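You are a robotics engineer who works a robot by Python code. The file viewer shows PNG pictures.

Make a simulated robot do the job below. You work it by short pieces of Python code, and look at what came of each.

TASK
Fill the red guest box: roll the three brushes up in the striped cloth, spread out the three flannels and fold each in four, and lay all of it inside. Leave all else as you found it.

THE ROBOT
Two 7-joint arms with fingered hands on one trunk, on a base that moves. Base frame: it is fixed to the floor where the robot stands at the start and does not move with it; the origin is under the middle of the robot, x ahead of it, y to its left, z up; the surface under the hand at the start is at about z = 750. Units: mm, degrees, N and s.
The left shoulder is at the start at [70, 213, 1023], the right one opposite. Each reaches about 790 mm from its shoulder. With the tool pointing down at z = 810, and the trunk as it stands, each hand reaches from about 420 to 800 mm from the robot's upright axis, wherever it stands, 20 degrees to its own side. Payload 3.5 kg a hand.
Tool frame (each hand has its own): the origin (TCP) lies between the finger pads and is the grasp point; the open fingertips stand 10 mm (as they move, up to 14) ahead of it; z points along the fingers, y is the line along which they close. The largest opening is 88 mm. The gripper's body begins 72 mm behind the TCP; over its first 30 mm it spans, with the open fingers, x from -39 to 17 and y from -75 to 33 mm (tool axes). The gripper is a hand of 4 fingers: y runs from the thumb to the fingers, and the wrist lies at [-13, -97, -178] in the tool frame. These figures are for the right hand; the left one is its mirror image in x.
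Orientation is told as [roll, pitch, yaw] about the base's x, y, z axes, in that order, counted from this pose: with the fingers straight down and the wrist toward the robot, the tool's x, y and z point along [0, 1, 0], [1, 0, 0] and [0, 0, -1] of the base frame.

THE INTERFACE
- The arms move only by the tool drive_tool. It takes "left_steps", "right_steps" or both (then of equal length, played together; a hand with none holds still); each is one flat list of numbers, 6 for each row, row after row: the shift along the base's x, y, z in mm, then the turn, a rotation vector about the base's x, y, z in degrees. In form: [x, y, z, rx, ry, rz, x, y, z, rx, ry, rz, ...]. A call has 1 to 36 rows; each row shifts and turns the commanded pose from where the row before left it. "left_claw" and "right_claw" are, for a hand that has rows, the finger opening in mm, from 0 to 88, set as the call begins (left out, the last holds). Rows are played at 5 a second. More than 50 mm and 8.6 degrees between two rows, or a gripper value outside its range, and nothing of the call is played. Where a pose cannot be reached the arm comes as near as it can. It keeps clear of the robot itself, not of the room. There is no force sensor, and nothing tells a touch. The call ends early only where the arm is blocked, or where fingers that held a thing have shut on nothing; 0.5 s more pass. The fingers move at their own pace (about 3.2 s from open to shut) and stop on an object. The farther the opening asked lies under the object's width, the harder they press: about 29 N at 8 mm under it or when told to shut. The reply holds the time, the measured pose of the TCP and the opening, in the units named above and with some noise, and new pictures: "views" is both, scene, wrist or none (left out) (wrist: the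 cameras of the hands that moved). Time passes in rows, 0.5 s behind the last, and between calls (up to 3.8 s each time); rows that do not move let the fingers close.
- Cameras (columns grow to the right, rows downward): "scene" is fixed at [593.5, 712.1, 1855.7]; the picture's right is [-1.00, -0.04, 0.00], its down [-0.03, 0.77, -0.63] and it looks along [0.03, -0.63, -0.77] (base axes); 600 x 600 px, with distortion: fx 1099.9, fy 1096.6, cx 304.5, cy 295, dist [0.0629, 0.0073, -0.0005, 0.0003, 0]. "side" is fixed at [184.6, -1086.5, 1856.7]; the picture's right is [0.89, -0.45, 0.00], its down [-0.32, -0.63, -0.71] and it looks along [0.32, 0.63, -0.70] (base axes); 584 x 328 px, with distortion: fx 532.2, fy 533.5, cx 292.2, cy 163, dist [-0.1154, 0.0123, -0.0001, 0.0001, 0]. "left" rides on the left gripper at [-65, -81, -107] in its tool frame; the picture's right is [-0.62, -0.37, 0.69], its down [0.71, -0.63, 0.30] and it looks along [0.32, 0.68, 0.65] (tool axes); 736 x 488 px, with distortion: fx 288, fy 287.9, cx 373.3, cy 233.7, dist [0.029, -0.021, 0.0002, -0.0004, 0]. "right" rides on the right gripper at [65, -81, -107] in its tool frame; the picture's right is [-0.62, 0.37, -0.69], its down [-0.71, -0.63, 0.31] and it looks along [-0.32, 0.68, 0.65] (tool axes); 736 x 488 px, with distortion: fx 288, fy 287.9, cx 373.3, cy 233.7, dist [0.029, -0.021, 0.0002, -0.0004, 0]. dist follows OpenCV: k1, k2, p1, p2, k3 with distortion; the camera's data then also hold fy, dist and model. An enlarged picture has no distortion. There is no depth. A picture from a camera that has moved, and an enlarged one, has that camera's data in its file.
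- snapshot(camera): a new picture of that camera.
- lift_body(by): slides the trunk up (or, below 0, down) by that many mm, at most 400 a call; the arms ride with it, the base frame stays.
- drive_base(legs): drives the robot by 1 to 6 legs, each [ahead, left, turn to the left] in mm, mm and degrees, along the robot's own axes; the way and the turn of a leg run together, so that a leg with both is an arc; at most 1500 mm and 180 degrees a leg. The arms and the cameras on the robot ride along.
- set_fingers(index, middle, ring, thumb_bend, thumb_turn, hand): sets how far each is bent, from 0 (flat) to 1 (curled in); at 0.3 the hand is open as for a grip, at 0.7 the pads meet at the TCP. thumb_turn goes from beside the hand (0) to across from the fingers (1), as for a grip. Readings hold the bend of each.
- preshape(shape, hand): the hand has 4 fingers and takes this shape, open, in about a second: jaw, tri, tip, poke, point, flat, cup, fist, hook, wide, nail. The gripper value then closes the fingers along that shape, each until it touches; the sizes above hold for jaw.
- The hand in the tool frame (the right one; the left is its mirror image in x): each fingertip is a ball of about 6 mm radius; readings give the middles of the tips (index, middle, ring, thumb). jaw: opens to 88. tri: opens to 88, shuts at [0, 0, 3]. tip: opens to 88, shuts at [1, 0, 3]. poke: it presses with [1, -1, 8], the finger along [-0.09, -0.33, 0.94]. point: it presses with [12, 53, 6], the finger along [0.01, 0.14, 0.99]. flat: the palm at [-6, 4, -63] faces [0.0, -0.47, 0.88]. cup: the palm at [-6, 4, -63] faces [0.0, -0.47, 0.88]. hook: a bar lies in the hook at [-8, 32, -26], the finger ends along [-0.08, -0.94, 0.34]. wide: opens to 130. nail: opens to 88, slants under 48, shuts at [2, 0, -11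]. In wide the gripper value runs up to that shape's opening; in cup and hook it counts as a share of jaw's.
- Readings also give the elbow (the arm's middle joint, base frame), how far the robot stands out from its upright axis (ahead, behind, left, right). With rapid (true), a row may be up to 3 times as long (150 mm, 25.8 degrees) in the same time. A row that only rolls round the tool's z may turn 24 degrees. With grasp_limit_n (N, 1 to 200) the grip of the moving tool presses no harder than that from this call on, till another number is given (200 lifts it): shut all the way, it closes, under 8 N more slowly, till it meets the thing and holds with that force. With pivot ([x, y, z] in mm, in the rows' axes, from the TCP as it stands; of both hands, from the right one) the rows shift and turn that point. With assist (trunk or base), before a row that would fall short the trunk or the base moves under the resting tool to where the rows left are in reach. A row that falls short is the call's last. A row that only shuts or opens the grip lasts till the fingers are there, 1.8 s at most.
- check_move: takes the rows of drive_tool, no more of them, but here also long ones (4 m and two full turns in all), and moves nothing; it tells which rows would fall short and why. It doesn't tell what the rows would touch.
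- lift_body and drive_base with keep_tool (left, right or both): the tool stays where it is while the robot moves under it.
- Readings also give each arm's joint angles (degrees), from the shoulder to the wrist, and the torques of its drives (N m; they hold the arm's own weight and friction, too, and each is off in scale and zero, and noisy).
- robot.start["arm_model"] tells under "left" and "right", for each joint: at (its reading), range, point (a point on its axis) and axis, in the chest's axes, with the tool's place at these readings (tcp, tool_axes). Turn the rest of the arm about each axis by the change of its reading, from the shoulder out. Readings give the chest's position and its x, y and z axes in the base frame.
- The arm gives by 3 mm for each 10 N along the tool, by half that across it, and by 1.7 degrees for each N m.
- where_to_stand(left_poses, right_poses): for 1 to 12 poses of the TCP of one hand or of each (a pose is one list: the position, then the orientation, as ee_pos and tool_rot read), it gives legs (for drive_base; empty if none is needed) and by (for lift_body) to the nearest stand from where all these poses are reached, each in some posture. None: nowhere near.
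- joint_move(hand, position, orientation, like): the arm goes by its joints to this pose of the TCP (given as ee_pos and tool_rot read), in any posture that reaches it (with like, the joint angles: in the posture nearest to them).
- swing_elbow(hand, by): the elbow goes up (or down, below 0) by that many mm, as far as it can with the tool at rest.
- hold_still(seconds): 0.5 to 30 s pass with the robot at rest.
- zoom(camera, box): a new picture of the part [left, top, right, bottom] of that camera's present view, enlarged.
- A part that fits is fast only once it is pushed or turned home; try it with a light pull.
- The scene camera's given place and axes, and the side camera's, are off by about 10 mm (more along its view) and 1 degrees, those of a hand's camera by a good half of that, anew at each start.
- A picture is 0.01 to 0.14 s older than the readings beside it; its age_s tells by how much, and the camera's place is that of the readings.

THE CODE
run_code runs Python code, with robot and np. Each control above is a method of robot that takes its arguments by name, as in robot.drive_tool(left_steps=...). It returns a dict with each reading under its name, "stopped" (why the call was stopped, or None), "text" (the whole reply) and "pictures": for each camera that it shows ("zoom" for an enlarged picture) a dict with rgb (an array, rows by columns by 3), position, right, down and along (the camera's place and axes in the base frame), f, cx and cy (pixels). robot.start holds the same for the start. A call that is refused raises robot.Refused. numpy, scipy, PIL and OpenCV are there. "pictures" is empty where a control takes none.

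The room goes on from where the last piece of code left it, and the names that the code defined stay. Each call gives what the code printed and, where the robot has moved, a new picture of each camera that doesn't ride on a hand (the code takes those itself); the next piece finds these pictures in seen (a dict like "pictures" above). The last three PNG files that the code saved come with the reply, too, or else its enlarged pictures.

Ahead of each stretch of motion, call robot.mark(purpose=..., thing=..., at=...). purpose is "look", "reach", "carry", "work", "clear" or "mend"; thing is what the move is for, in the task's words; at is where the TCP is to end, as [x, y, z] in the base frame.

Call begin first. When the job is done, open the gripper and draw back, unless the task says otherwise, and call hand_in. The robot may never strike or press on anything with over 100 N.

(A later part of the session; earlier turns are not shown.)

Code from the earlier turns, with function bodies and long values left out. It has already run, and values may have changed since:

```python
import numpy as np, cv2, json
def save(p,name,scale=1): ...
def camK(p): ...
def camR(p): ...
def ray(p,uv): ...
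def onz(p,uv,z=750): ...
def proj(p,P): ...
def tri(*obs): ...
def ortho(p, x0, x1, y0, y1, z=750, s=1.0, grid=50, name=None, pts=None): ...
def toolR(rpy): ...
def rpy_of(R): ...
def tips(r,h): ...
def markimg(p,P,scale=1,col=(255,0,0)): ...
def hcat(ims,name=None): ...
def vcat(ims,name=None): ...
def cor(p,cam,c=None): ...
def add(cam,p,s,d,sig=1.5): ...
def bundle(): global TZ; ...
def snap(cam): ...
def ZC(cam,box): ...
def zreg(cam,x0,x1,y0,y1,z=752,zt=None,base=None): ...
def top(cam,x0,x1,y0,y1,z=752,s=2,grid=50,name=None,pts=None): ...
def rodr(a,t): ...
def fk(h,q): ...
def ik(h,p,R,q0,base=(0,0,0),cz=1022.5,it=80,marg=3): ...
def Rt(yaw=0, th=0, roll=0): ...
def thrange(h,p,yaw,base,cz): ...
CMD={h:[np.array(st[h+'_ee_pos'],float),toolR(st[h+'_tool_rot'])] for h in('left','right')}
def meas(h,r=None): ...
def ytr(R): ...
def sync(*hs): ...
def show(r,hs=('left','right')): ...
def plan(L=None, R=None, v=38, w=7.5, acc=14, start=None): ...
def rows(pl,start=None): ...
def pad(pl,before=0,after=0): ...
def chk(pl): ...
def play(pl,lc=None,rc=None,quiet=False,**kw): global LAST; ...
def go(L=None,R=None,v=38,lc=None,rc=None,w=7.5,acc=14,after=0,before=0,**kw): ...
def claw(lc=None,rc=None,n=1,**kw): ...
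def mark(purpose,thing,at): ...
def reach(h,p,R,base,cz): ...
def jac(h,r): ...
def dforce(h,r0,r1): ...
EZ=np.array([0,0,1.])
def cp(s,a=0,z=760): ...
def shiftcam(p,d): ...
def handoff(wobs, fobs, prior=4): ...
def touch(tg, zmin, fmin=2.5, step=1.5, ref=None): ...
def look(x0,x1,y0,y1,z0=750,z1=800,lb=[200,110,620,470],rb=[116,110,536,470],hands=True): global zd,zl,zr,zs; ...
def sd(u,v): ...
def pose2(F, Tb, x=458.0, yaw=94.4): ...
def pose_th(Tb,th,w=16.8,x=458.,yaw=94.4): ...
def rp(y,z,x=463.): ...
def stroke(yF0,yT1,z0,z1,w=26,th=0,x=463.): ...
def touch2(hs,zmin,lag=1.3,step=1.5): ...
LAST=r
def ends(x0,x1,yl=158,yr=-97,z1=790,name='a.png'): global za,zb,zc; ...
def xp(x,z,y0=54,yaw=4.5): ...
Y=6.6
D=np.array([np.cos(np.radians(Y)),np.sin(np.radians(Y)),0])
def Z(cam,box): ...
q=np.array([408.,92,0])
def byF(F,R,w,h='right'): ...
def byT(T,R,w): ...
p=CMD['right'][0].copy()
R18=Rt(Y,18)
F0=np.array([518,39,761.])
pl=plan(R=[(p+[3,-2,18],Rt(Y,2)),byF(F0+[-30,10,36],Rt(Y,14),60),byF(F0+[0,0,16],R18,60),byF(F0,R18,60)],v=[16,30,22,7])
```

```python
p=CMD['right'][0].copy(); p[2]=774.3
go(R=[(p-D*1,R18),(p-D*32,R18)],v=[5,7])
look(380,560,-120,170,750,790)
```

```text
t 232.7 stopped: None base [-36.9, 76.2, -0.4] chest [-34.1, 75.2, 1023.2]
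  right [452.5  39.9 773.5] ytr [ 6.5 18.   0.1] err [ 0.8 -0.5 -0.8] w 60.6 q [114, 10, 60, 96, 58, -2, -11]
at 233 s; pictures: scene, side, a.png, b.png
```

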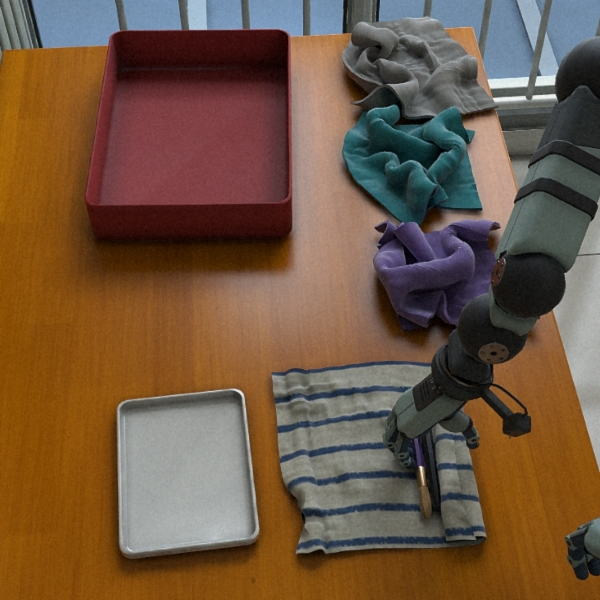

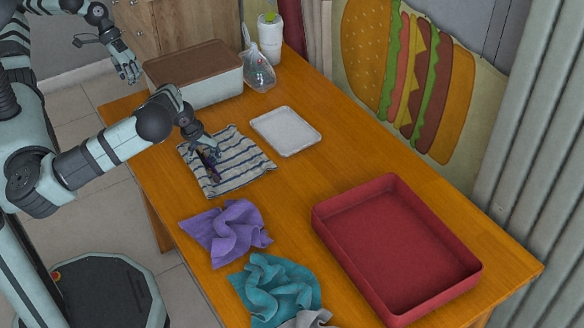

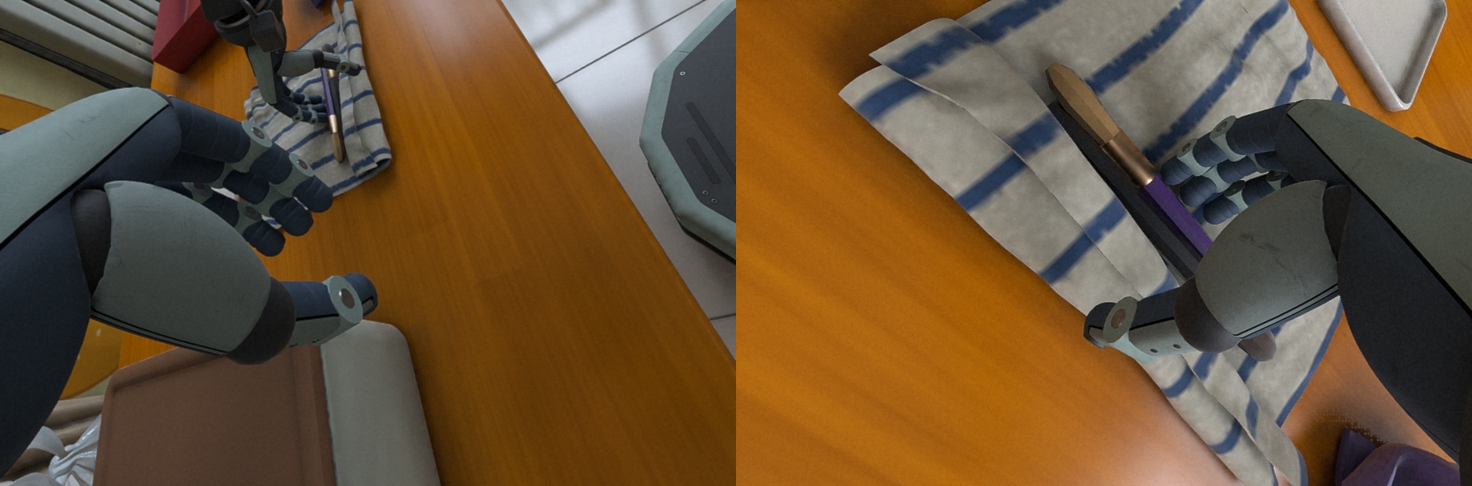

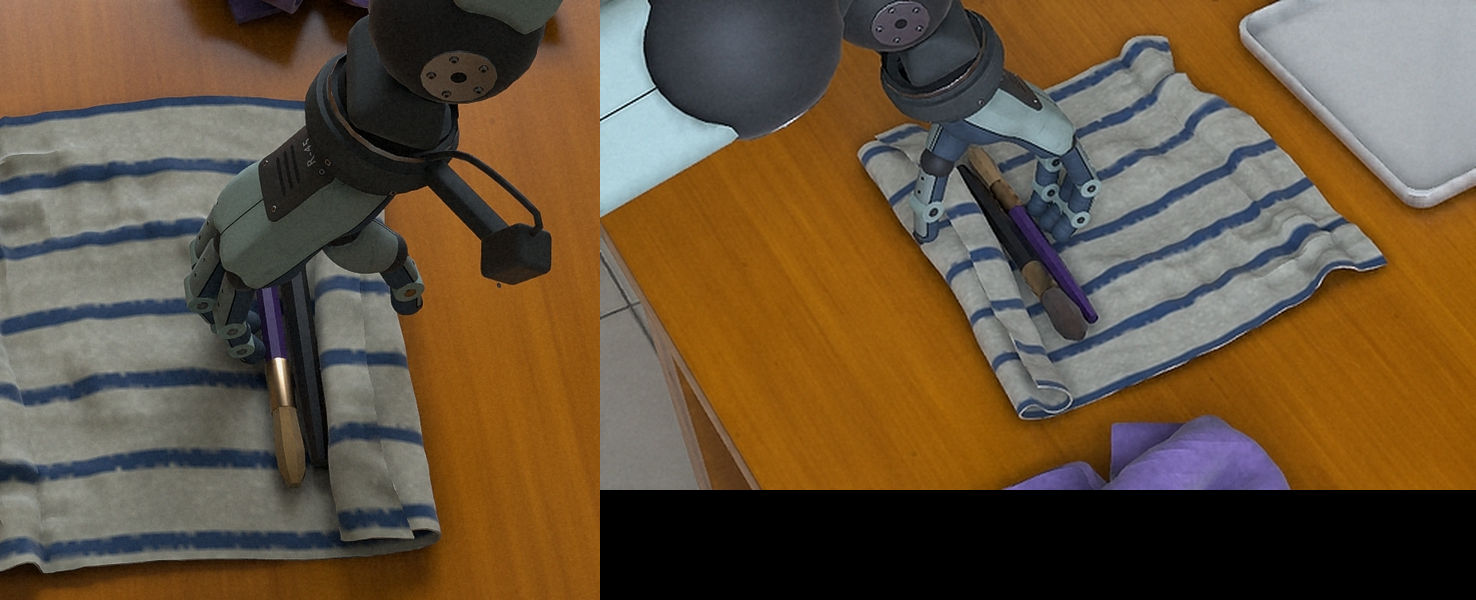

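```python
p=CMD['right'][0].copy()
go(R=[(p-D*22,R18)],v=6)
look(380,560,-120,170,750,790)
top('scene',380,540,-130,170,z=760,s=4,grid=20,name='c.png')
```

```text
t 234.4 stopped: None base [-36.9, 76.2, -0.4] chest [-34.1, 75.3, 1023.2]
  right [430.4  37.  773.4] ytr [ 6.4 18.1  0.1] err [ 0.5 -0.9 -0.9] w 60.6 q [115, 12, 60, 103, 59, 0, -7]
at 234 s; pictures: scene, side, a.png, b.png, c.png
```

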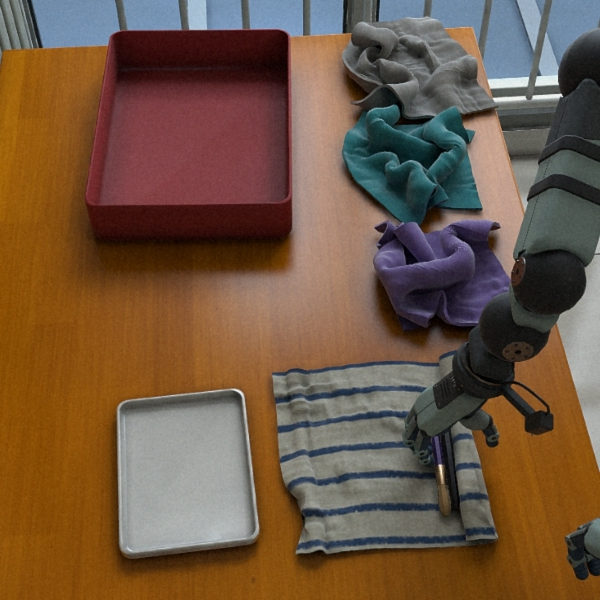

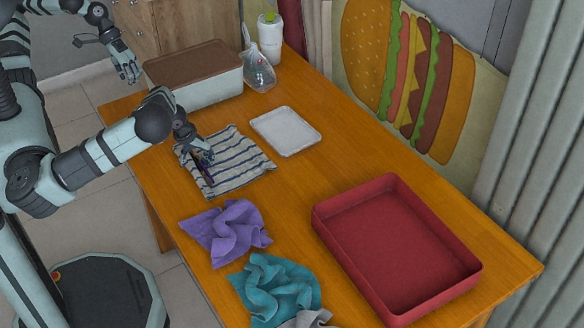

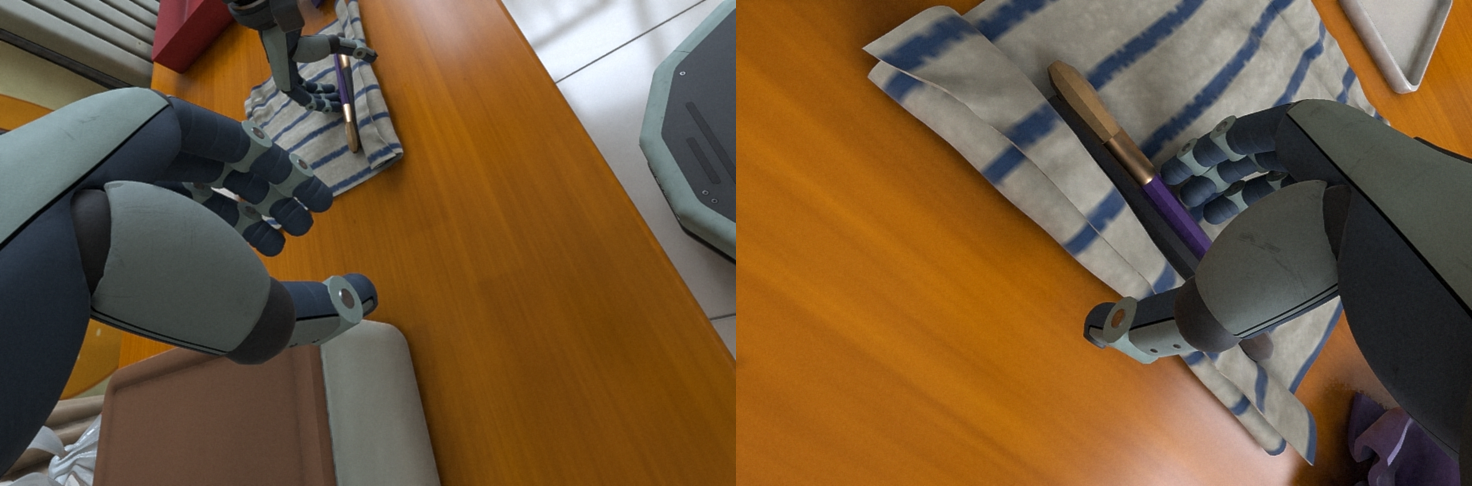

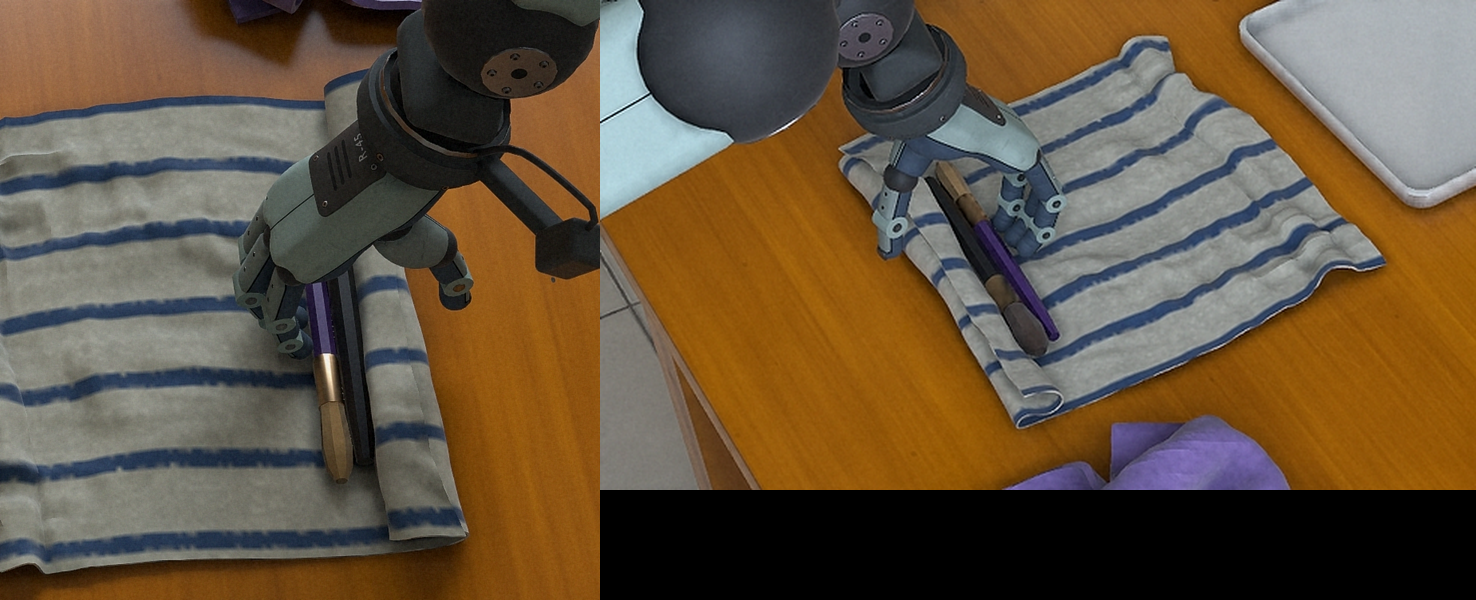

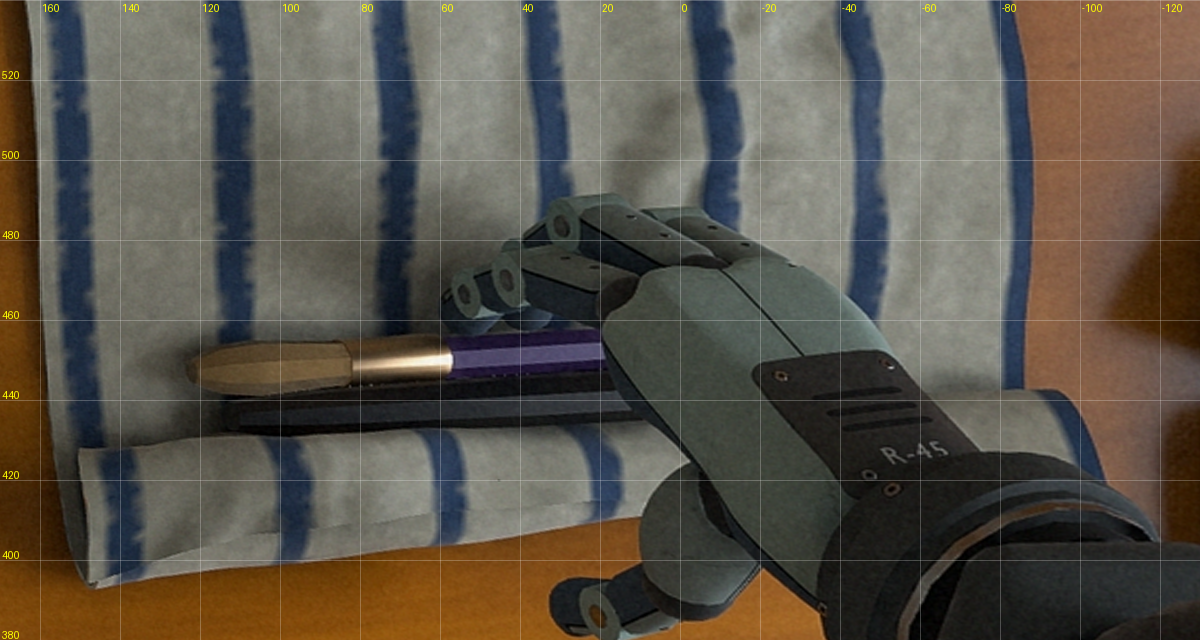

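```python
z1=zreg('scene',390,465,40,160,750,775); z2=zreg('right',390,465,30,160,750,775); z3=zreg('side',405,460,-115,-20,750,775)
hcat([z1,z2],'a.png'); save(z3,'b.png',2)
z4=zreg('left',385,465,90,165,750,775); save(z4,'c.png')
```

```text
at 234 s; pictures: a.png, b.png, c.png
```

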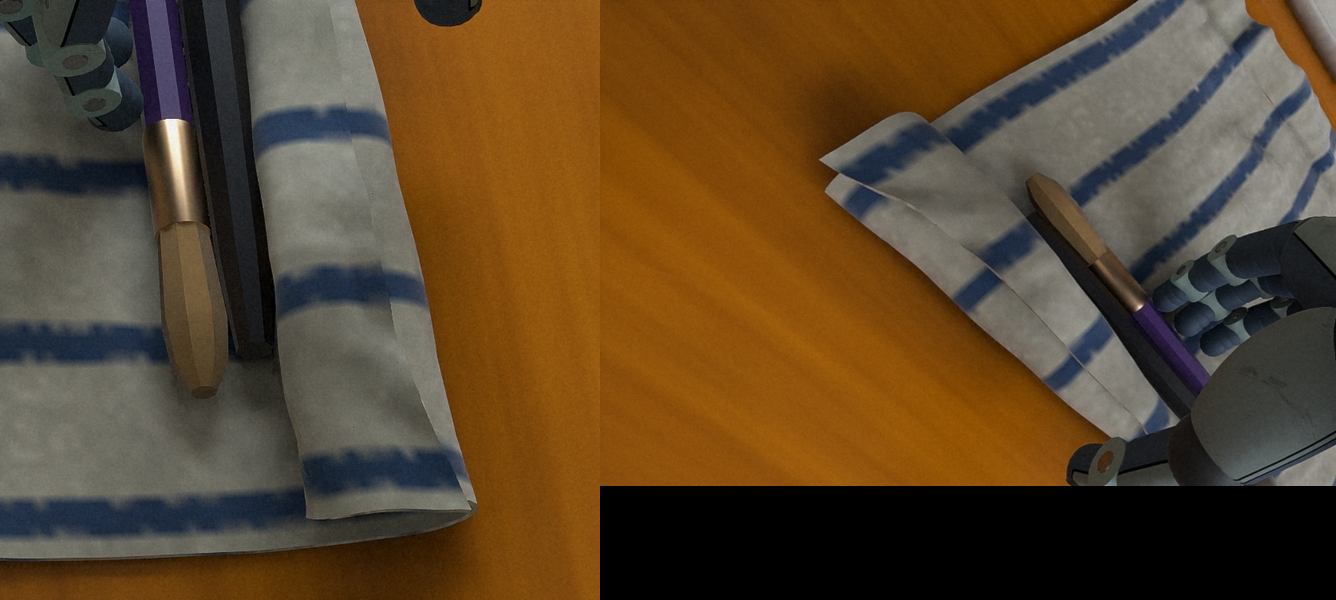

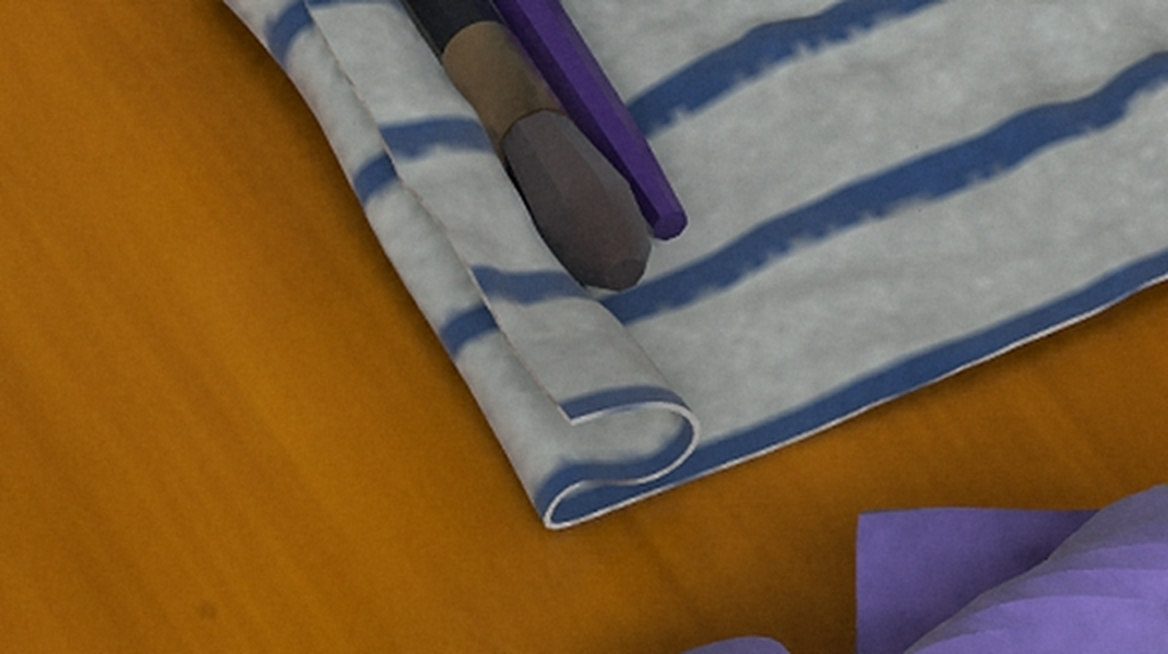

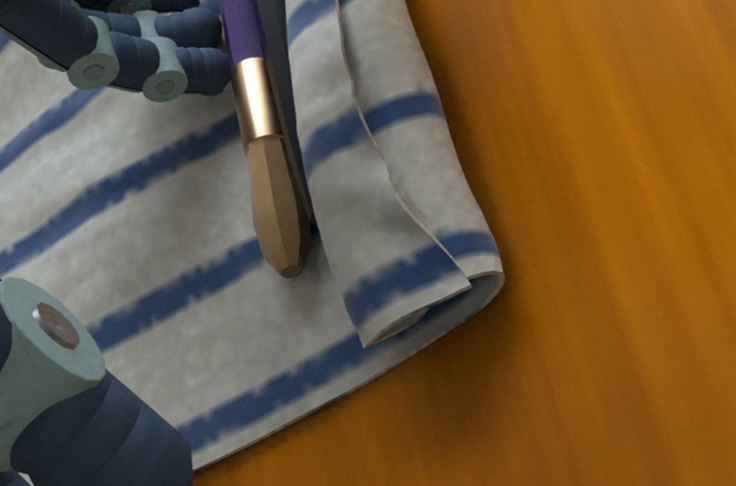

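```python
print('hem edge stripe60',tri((z1,(349,121)),(z2,(1079-600,358))))
print('hem edge stripe100',tri((z1,(385,283)),(z2,(992-600,264))))
print('hem corner',tri((z1,(473,511)),(z2,(820-600,160))))
print('purple ferrule top',tri((z1,(168,121)),(z2,(1142-600,308))))
print('hem edge stripe100 L',tri((z1,(385,283)),(z4,(362,120))))
print('hem corner L',tri((z1,(473,511)),(z4,(470,286))))
print('ferrule L',tri((z1,(168,121)),(z4,(248,60))))
```

```text
hem edge stripe60 (array([415.03444997,  59.62405624, 769.90878169]), [3.4, 3.4])
hem edge stripe100 (array([411.71780086,  99.3581225 , 770.49339856]), [3.6, 3.6])
hem corner (array([396.42811109, 147.21652726, 760.2676891 ]), [3.0, 3.0])
purple ferrule top (array([451.26975927,  52.99345241, 757.56457252]), [3.1, 3.1])
hem edge stripe100 L (array([409.73412129, 104.02434399, 773.42232312]), [0.4, 0.4])
hem corner L (array([394.91289692, 151.9771934 , 766.88924014]), [0.2, 0.2])
ferrule L (array([450.10142665,  55.6721895 , 756.92152901]), [0.3, 0.3])
at 234 s; pictures: none, as the robot has not moved
```

```python
p=CMD['right'][0].copy(); R4=Rt(Y,4)
F1=np.array([422.5,30,774.])
mark('mend','striped cloth',byF(F1+D*34,R4,60)[0])
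pl=plan(R=[(p+[3,0,12],R18),byF([455,32,788],Rt(Y,12),60),byF(F1+[1,0,12],R4,60),byF(F1,R4,60),byF(F1+D*14-EZ*1,R4,60),byF(F1+D*32-EZ*1.5,R4,60)],v=[9,14,16,7,5,5])
play(pl)
look(380,540,-120,170,750,790)
top('scene',380,540,-130,170,z=762,s=4,grid=20,name='c.png')
```

```text
t 237.5 stopped: None base [-36.9, 76.2, -0.4] chest [-34.1, 75.3, 1022.8]
  right [418.2  38.  777. ] ytr [ 6.6  4.2 -0. ] err [ 0.7 -0.5 -0.7] w 60.6 q [116, 12, 60, 117, 61, 20, 5]
at 238 s; pictures: scene, side, a.png, b.png, c.png
```

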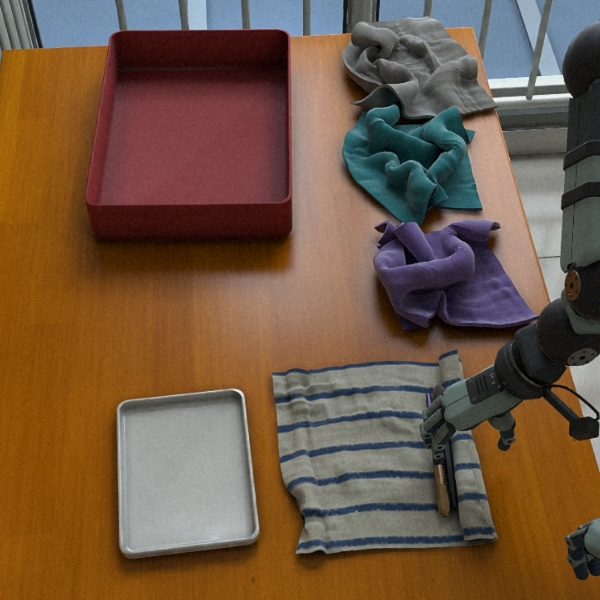

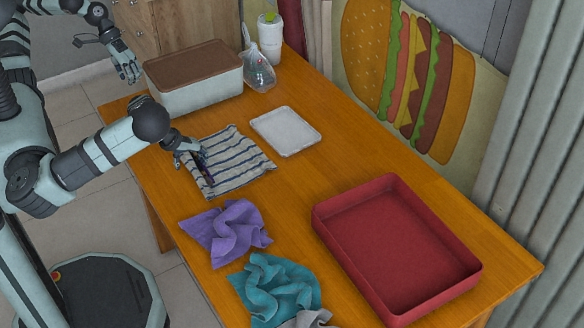

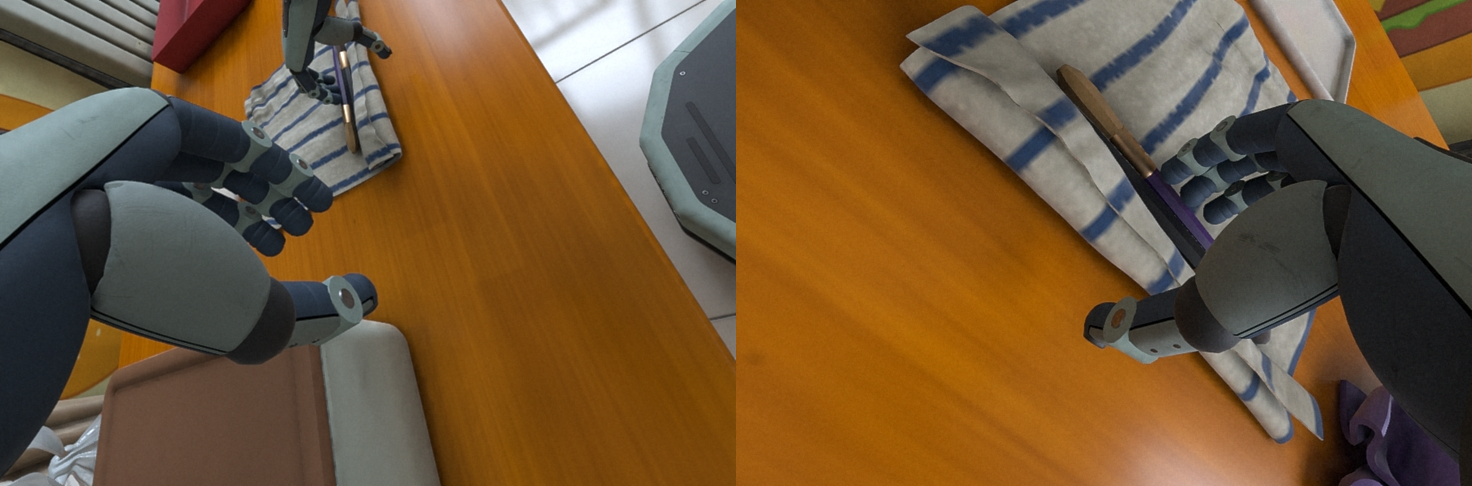

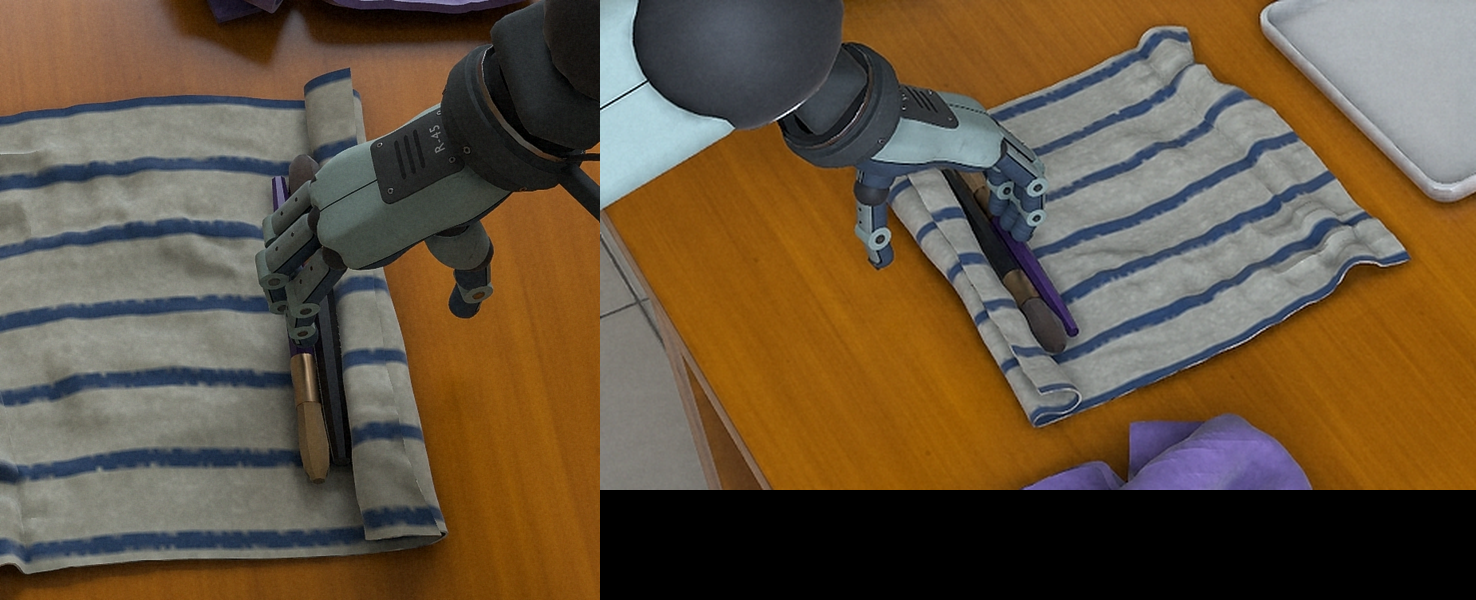

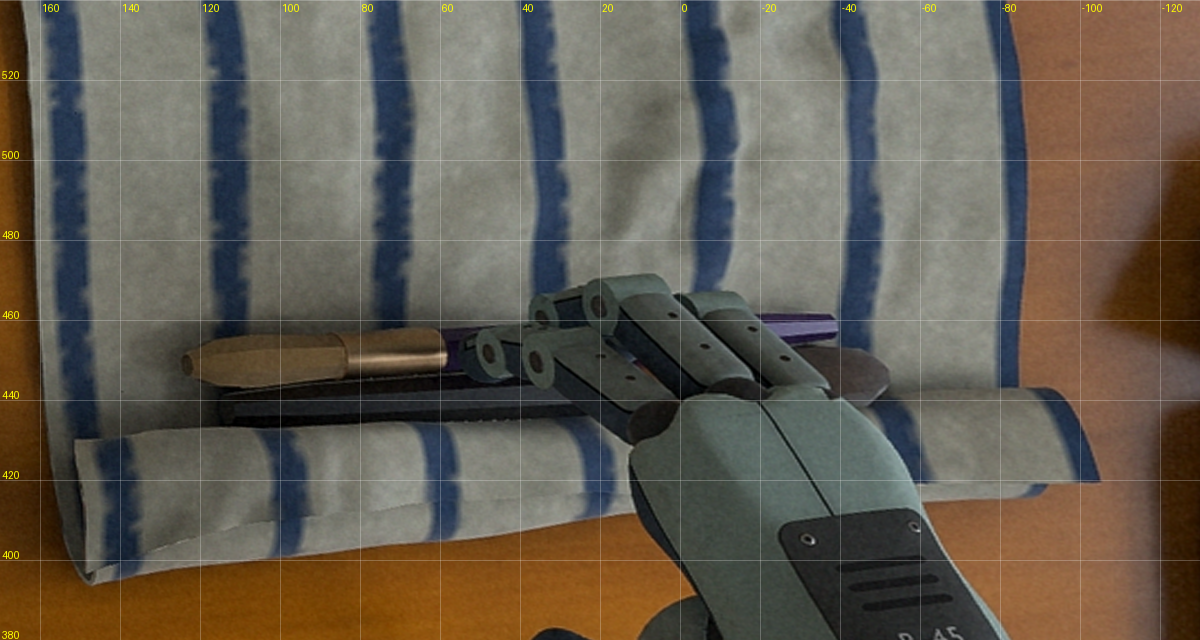

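```python
p=CMD['right'][0].copy(); Rm=Rt(7,-12)
F2=np.array([432.5,35,768.])
mark('mend','brushes in the striped cloth',byF(F2,Rm,26)[0])
pl=plan(R=[(p+[-1,1,8],Rt(7,0)),byF(F2+[0,0,16],Rt(7,-9),26),byF(F2+[0,0,8],Rm,26),byF(F2,Rm,26)],v=[5,4,3,4],w=3)
print(len(pl['right'])); print(chk(pl)['text'])
play(pl,rc=26)
touch2(['right'],CMD['right'][0][2]-5,lag=0.6)
print(tips(LAST,'right').round(1))
look(380,540,-120,170,750,790)
```

```text
11
11 rows: every row is in reach
right fingertips at the last pose, as now bent (base frame): [[448.0, 50.0, 770.0], [449.0, 36.0, 770.0], [450.0, 22.0, 773.0], [377.0, 37.0, 755.0]]
every row is in reach
right fingertips at the last pose, as now bent (base frame): [[448.0, 50.0, 770.0], [449.0, 36.0, 770.0], [450.0, 22.0, 773.0], [377.0, 37.0, 755.0]]
t 240.5 stopped: None base [-36.9, 76.2, -0.4] chest [-34.2, 75.5, 1021.4]
  right [412.7  40.9 766.2] ytr [  7.1 -11.8  -0.3] err [ 0.6 -0.7 -0.4] w 24.1 q [115, 4, 56, 126, 69, 43, 25]
{'right': (766.6, -0.4)}
{'right': (765.1, -0.3)}
{'right': (763.6, 0.4)}
{'right': (762.1, 1.3)}
[[430.2  47.8 763.1]
 [431.   34.5 763.4]
 [432.9  20.2 767.8]
 [394.2  38.4 756.9]]
at 242 s; pictures: scene, side, a.png, b.png
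```

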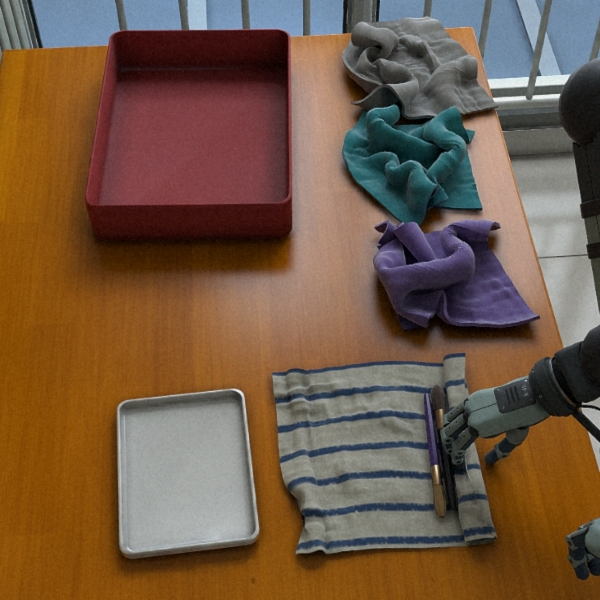

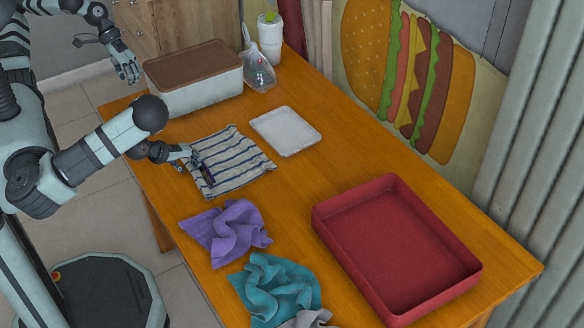

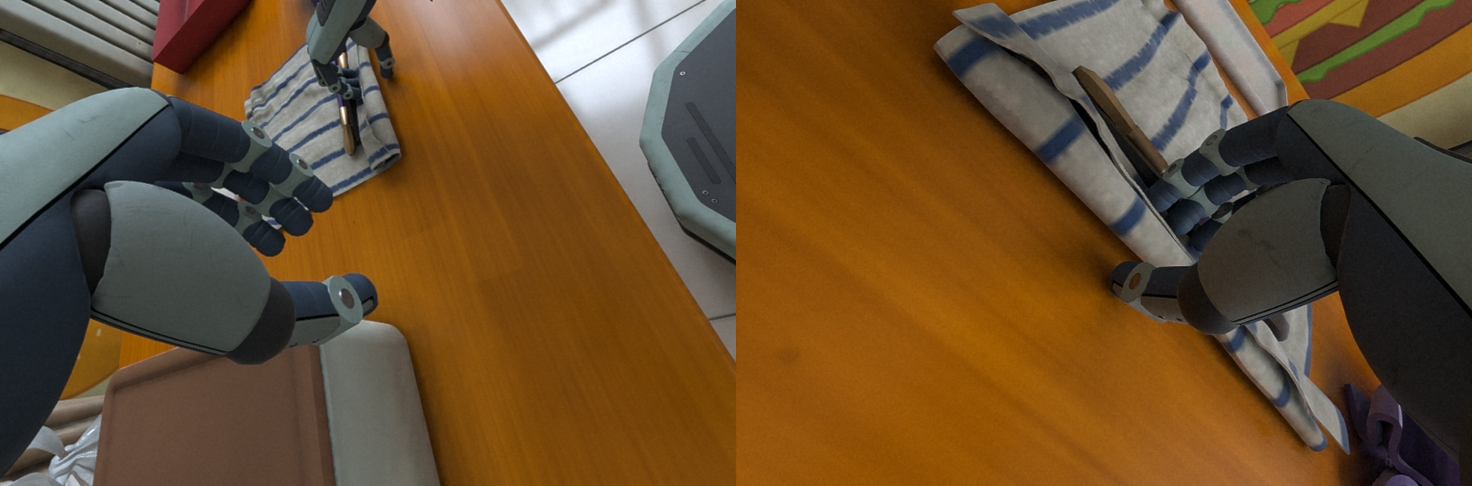

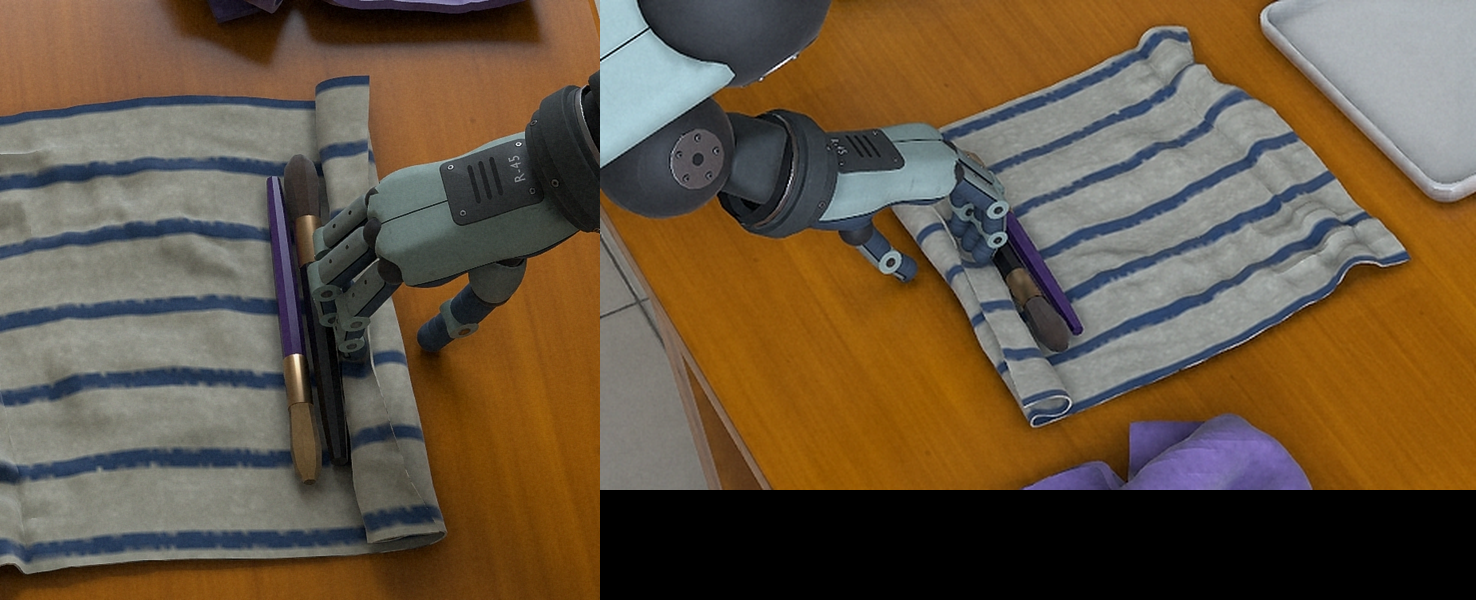

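```python
p=CMD['right'][0].copy()
pl={'right':[(p+D*1+EZ*.3,Rm),(p+D*2+EZ*.6,Rm)]+[(p+D*2+EZ*.6,Rm)]*4}
r=play(pl,rc=0,grasp_limit_n=9)
print(tips(LAST,'right').round(1))
look(380,540,-120,170,750,790)
```

```text
t 243.9 stopped: None base [-36.9, 76.2, -0.4] chest [-34.8, 75.5, 1021.8]
  right [415.   41.  764.8] ytr [  7.1 -12.   -0.3] err [ 0.9 -0.8  2.1] w 2.0 q [114, 4, 55, 125, 68, 44, 24]
[[423.6  47.  759.9]
 [423.6  33.  762.2]
 [420.4  17.3 765.1]
 [403.   40.2 758.9]]
at 244 s; pictures: scene, side, a.png, b.png
```

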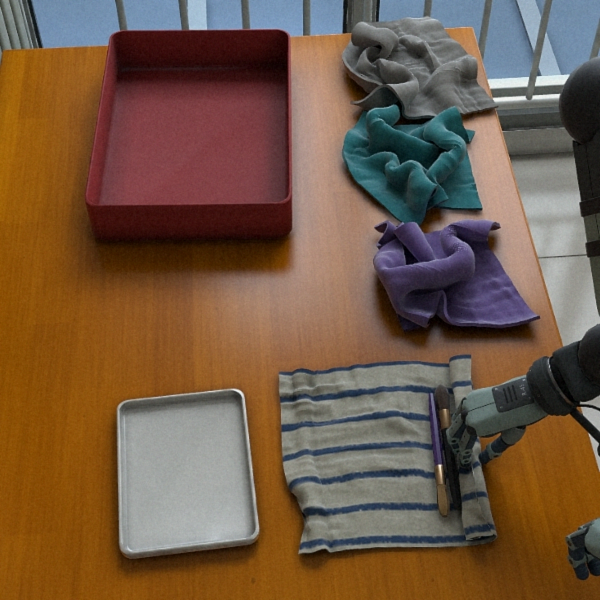

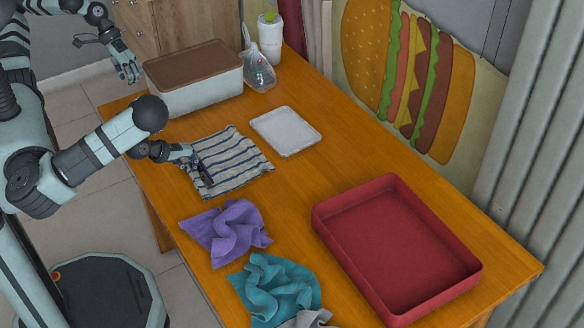

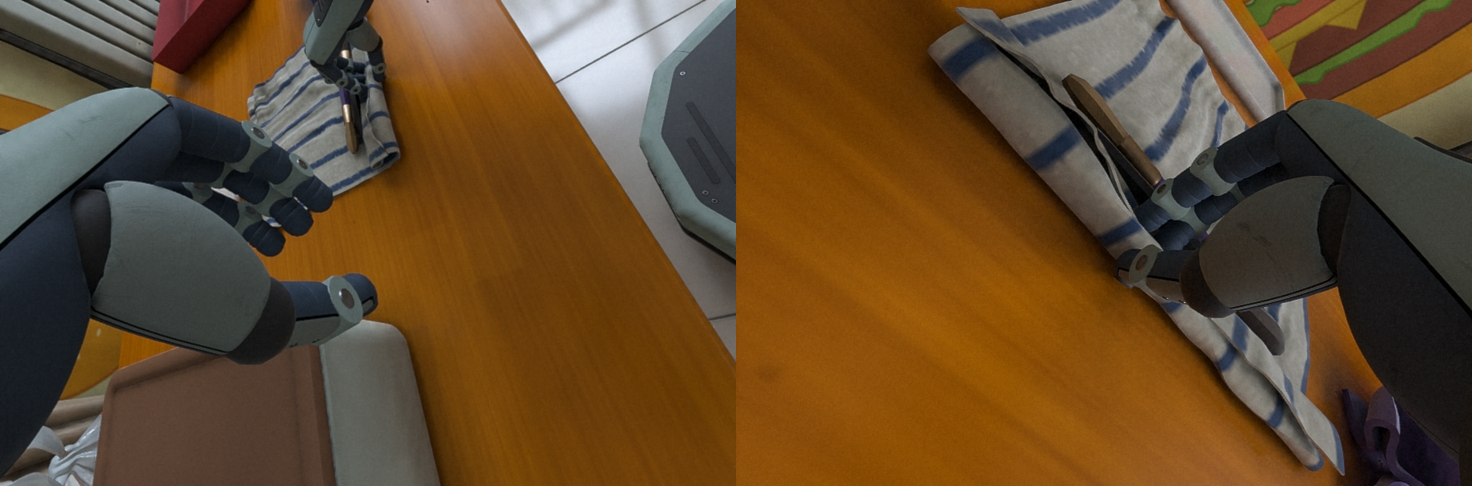

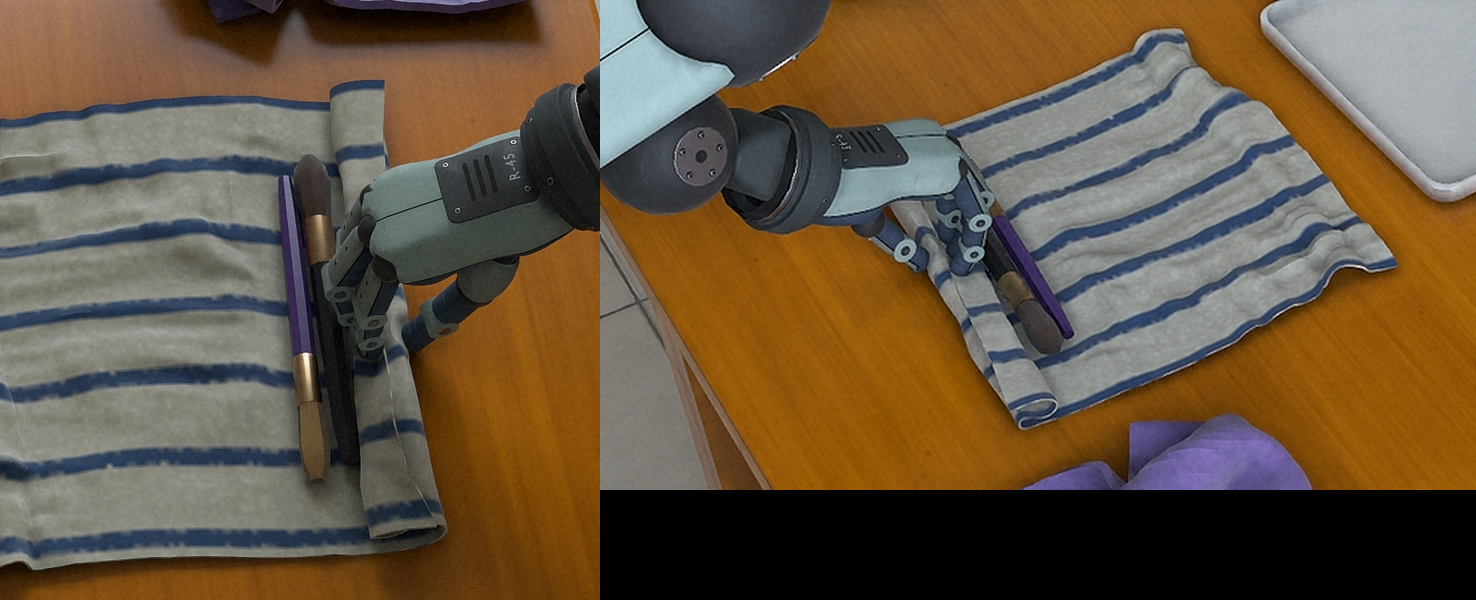

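```python
p=CMD['right'][0].copy()
mark('work','brushes in the striped cloth',[472,48,772])
go(R=[(p+[0,0,8],Rt(7,-11)),(p+D*8+[0,0,16],Rt(7,0))],v=[4,5],w=4)
print(tips(LAST,'right').round(1))
look(380,540,-120,170,750,790)
ends(385,470,150,-95,785,name='c.png')
```

```text
t 246.1 stopped: None base [-36.9, 76.2, -0.4] chest [-34.1, 75.3, 1021.4]
  right [422.7  41.9 778.1] ytr [ 6.9  0.  -0.1] err [ 0.7 -0.8 -0.6] w 0.0 q [117, 11, 60, 119, 61, 25, 7]
[[426.1  47.7 773.6]
 [427.4  33.1 774.8]
 [424.3  18.9 779.3]
 [415.7  41.2 776. ]]
at 246 s; pictures: scene, side, a.png, b.png, c.png
```

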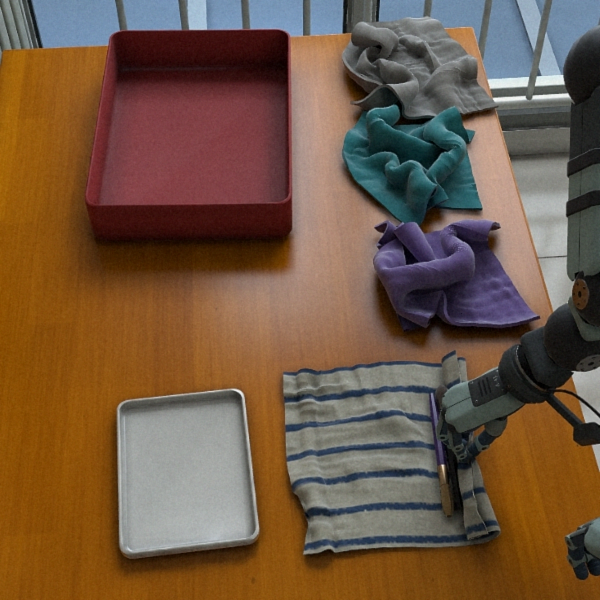

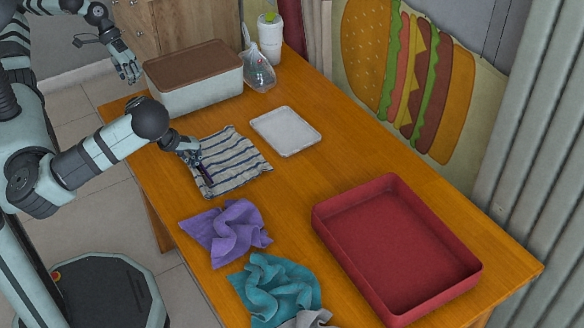

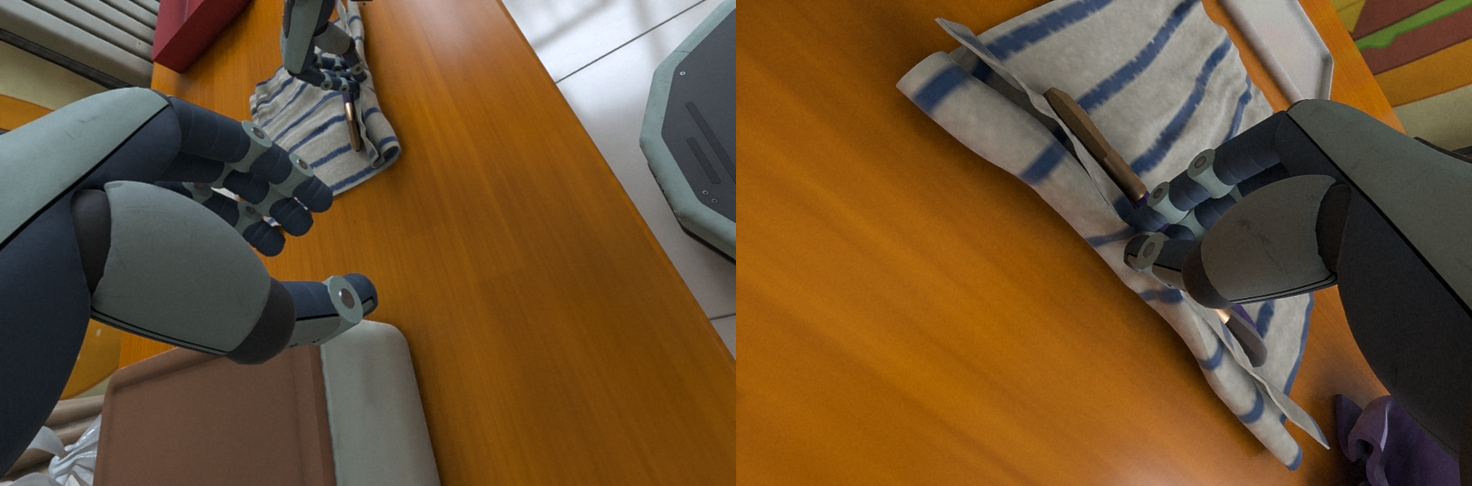

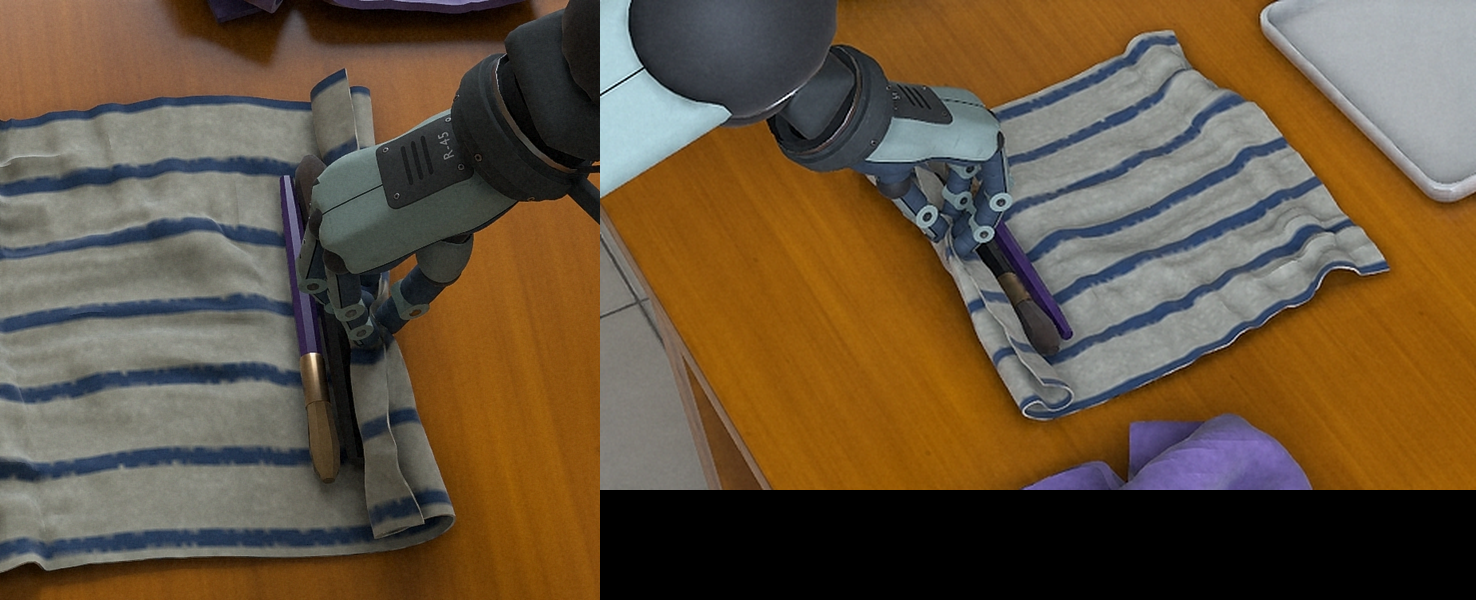

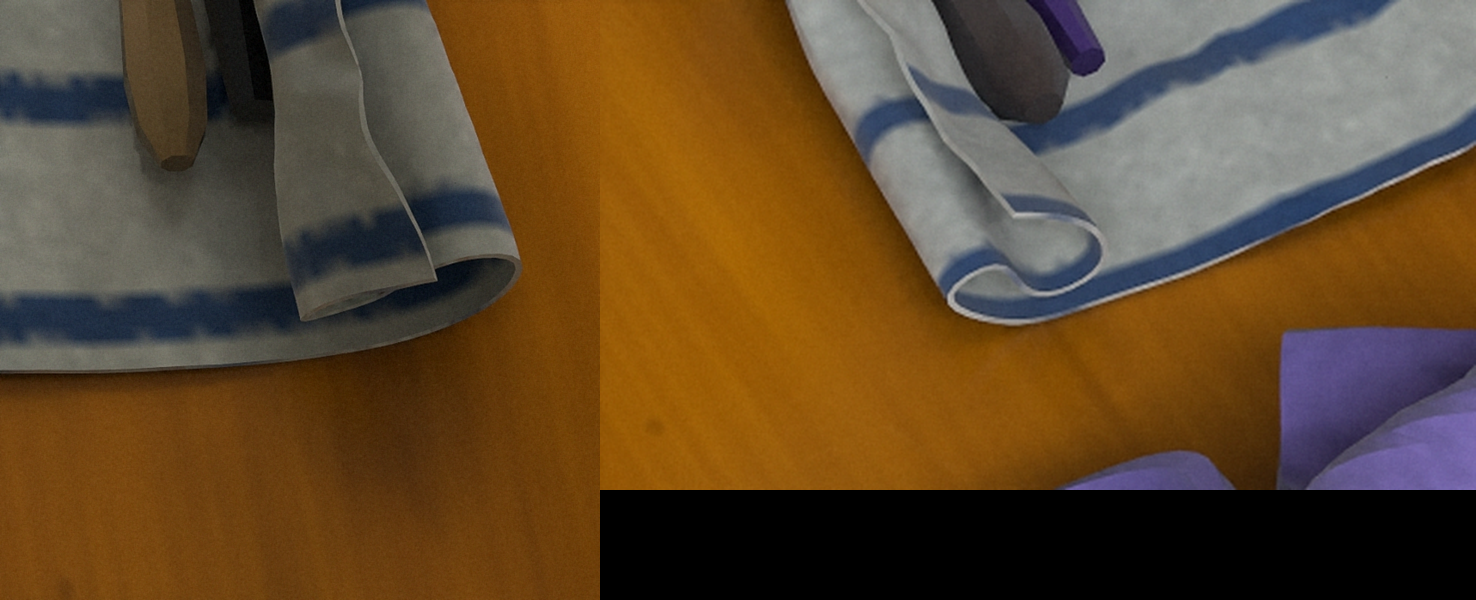

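```python
p=CMD['right'][0].copy()
go(R=[(p+D*6+[0,0,9],Rt(7,5)),(p+D*30+[0,0,10],Rt(7,20))],v=[6,7],w=4)
print(tips(LAST,'right').round(1))
look(380,540,-120,170,750,790)
ends(385,480,150,-95,785,name='c.png')
```

```text
t 248.0 stopped: None base [-36.9, 76.2, -0.4] chest [-33.9, 75.5, 1021.4]
  right [452.2  44.9 787.9] ytr [ 6.8 19.9 -0. ] err [ 0.4 -1.3 -0.8] w 0.0 q [116, 9, 61, 94, 59, -6, -12]
[[453.9  50.5 782.3]
 [455.5  35.9 783.6]
 [454.2  22.  789.4]
 [444.9  44.1 788.3]]
at 248 s; pictures: scene, side, a.png, b.png, c.png
```

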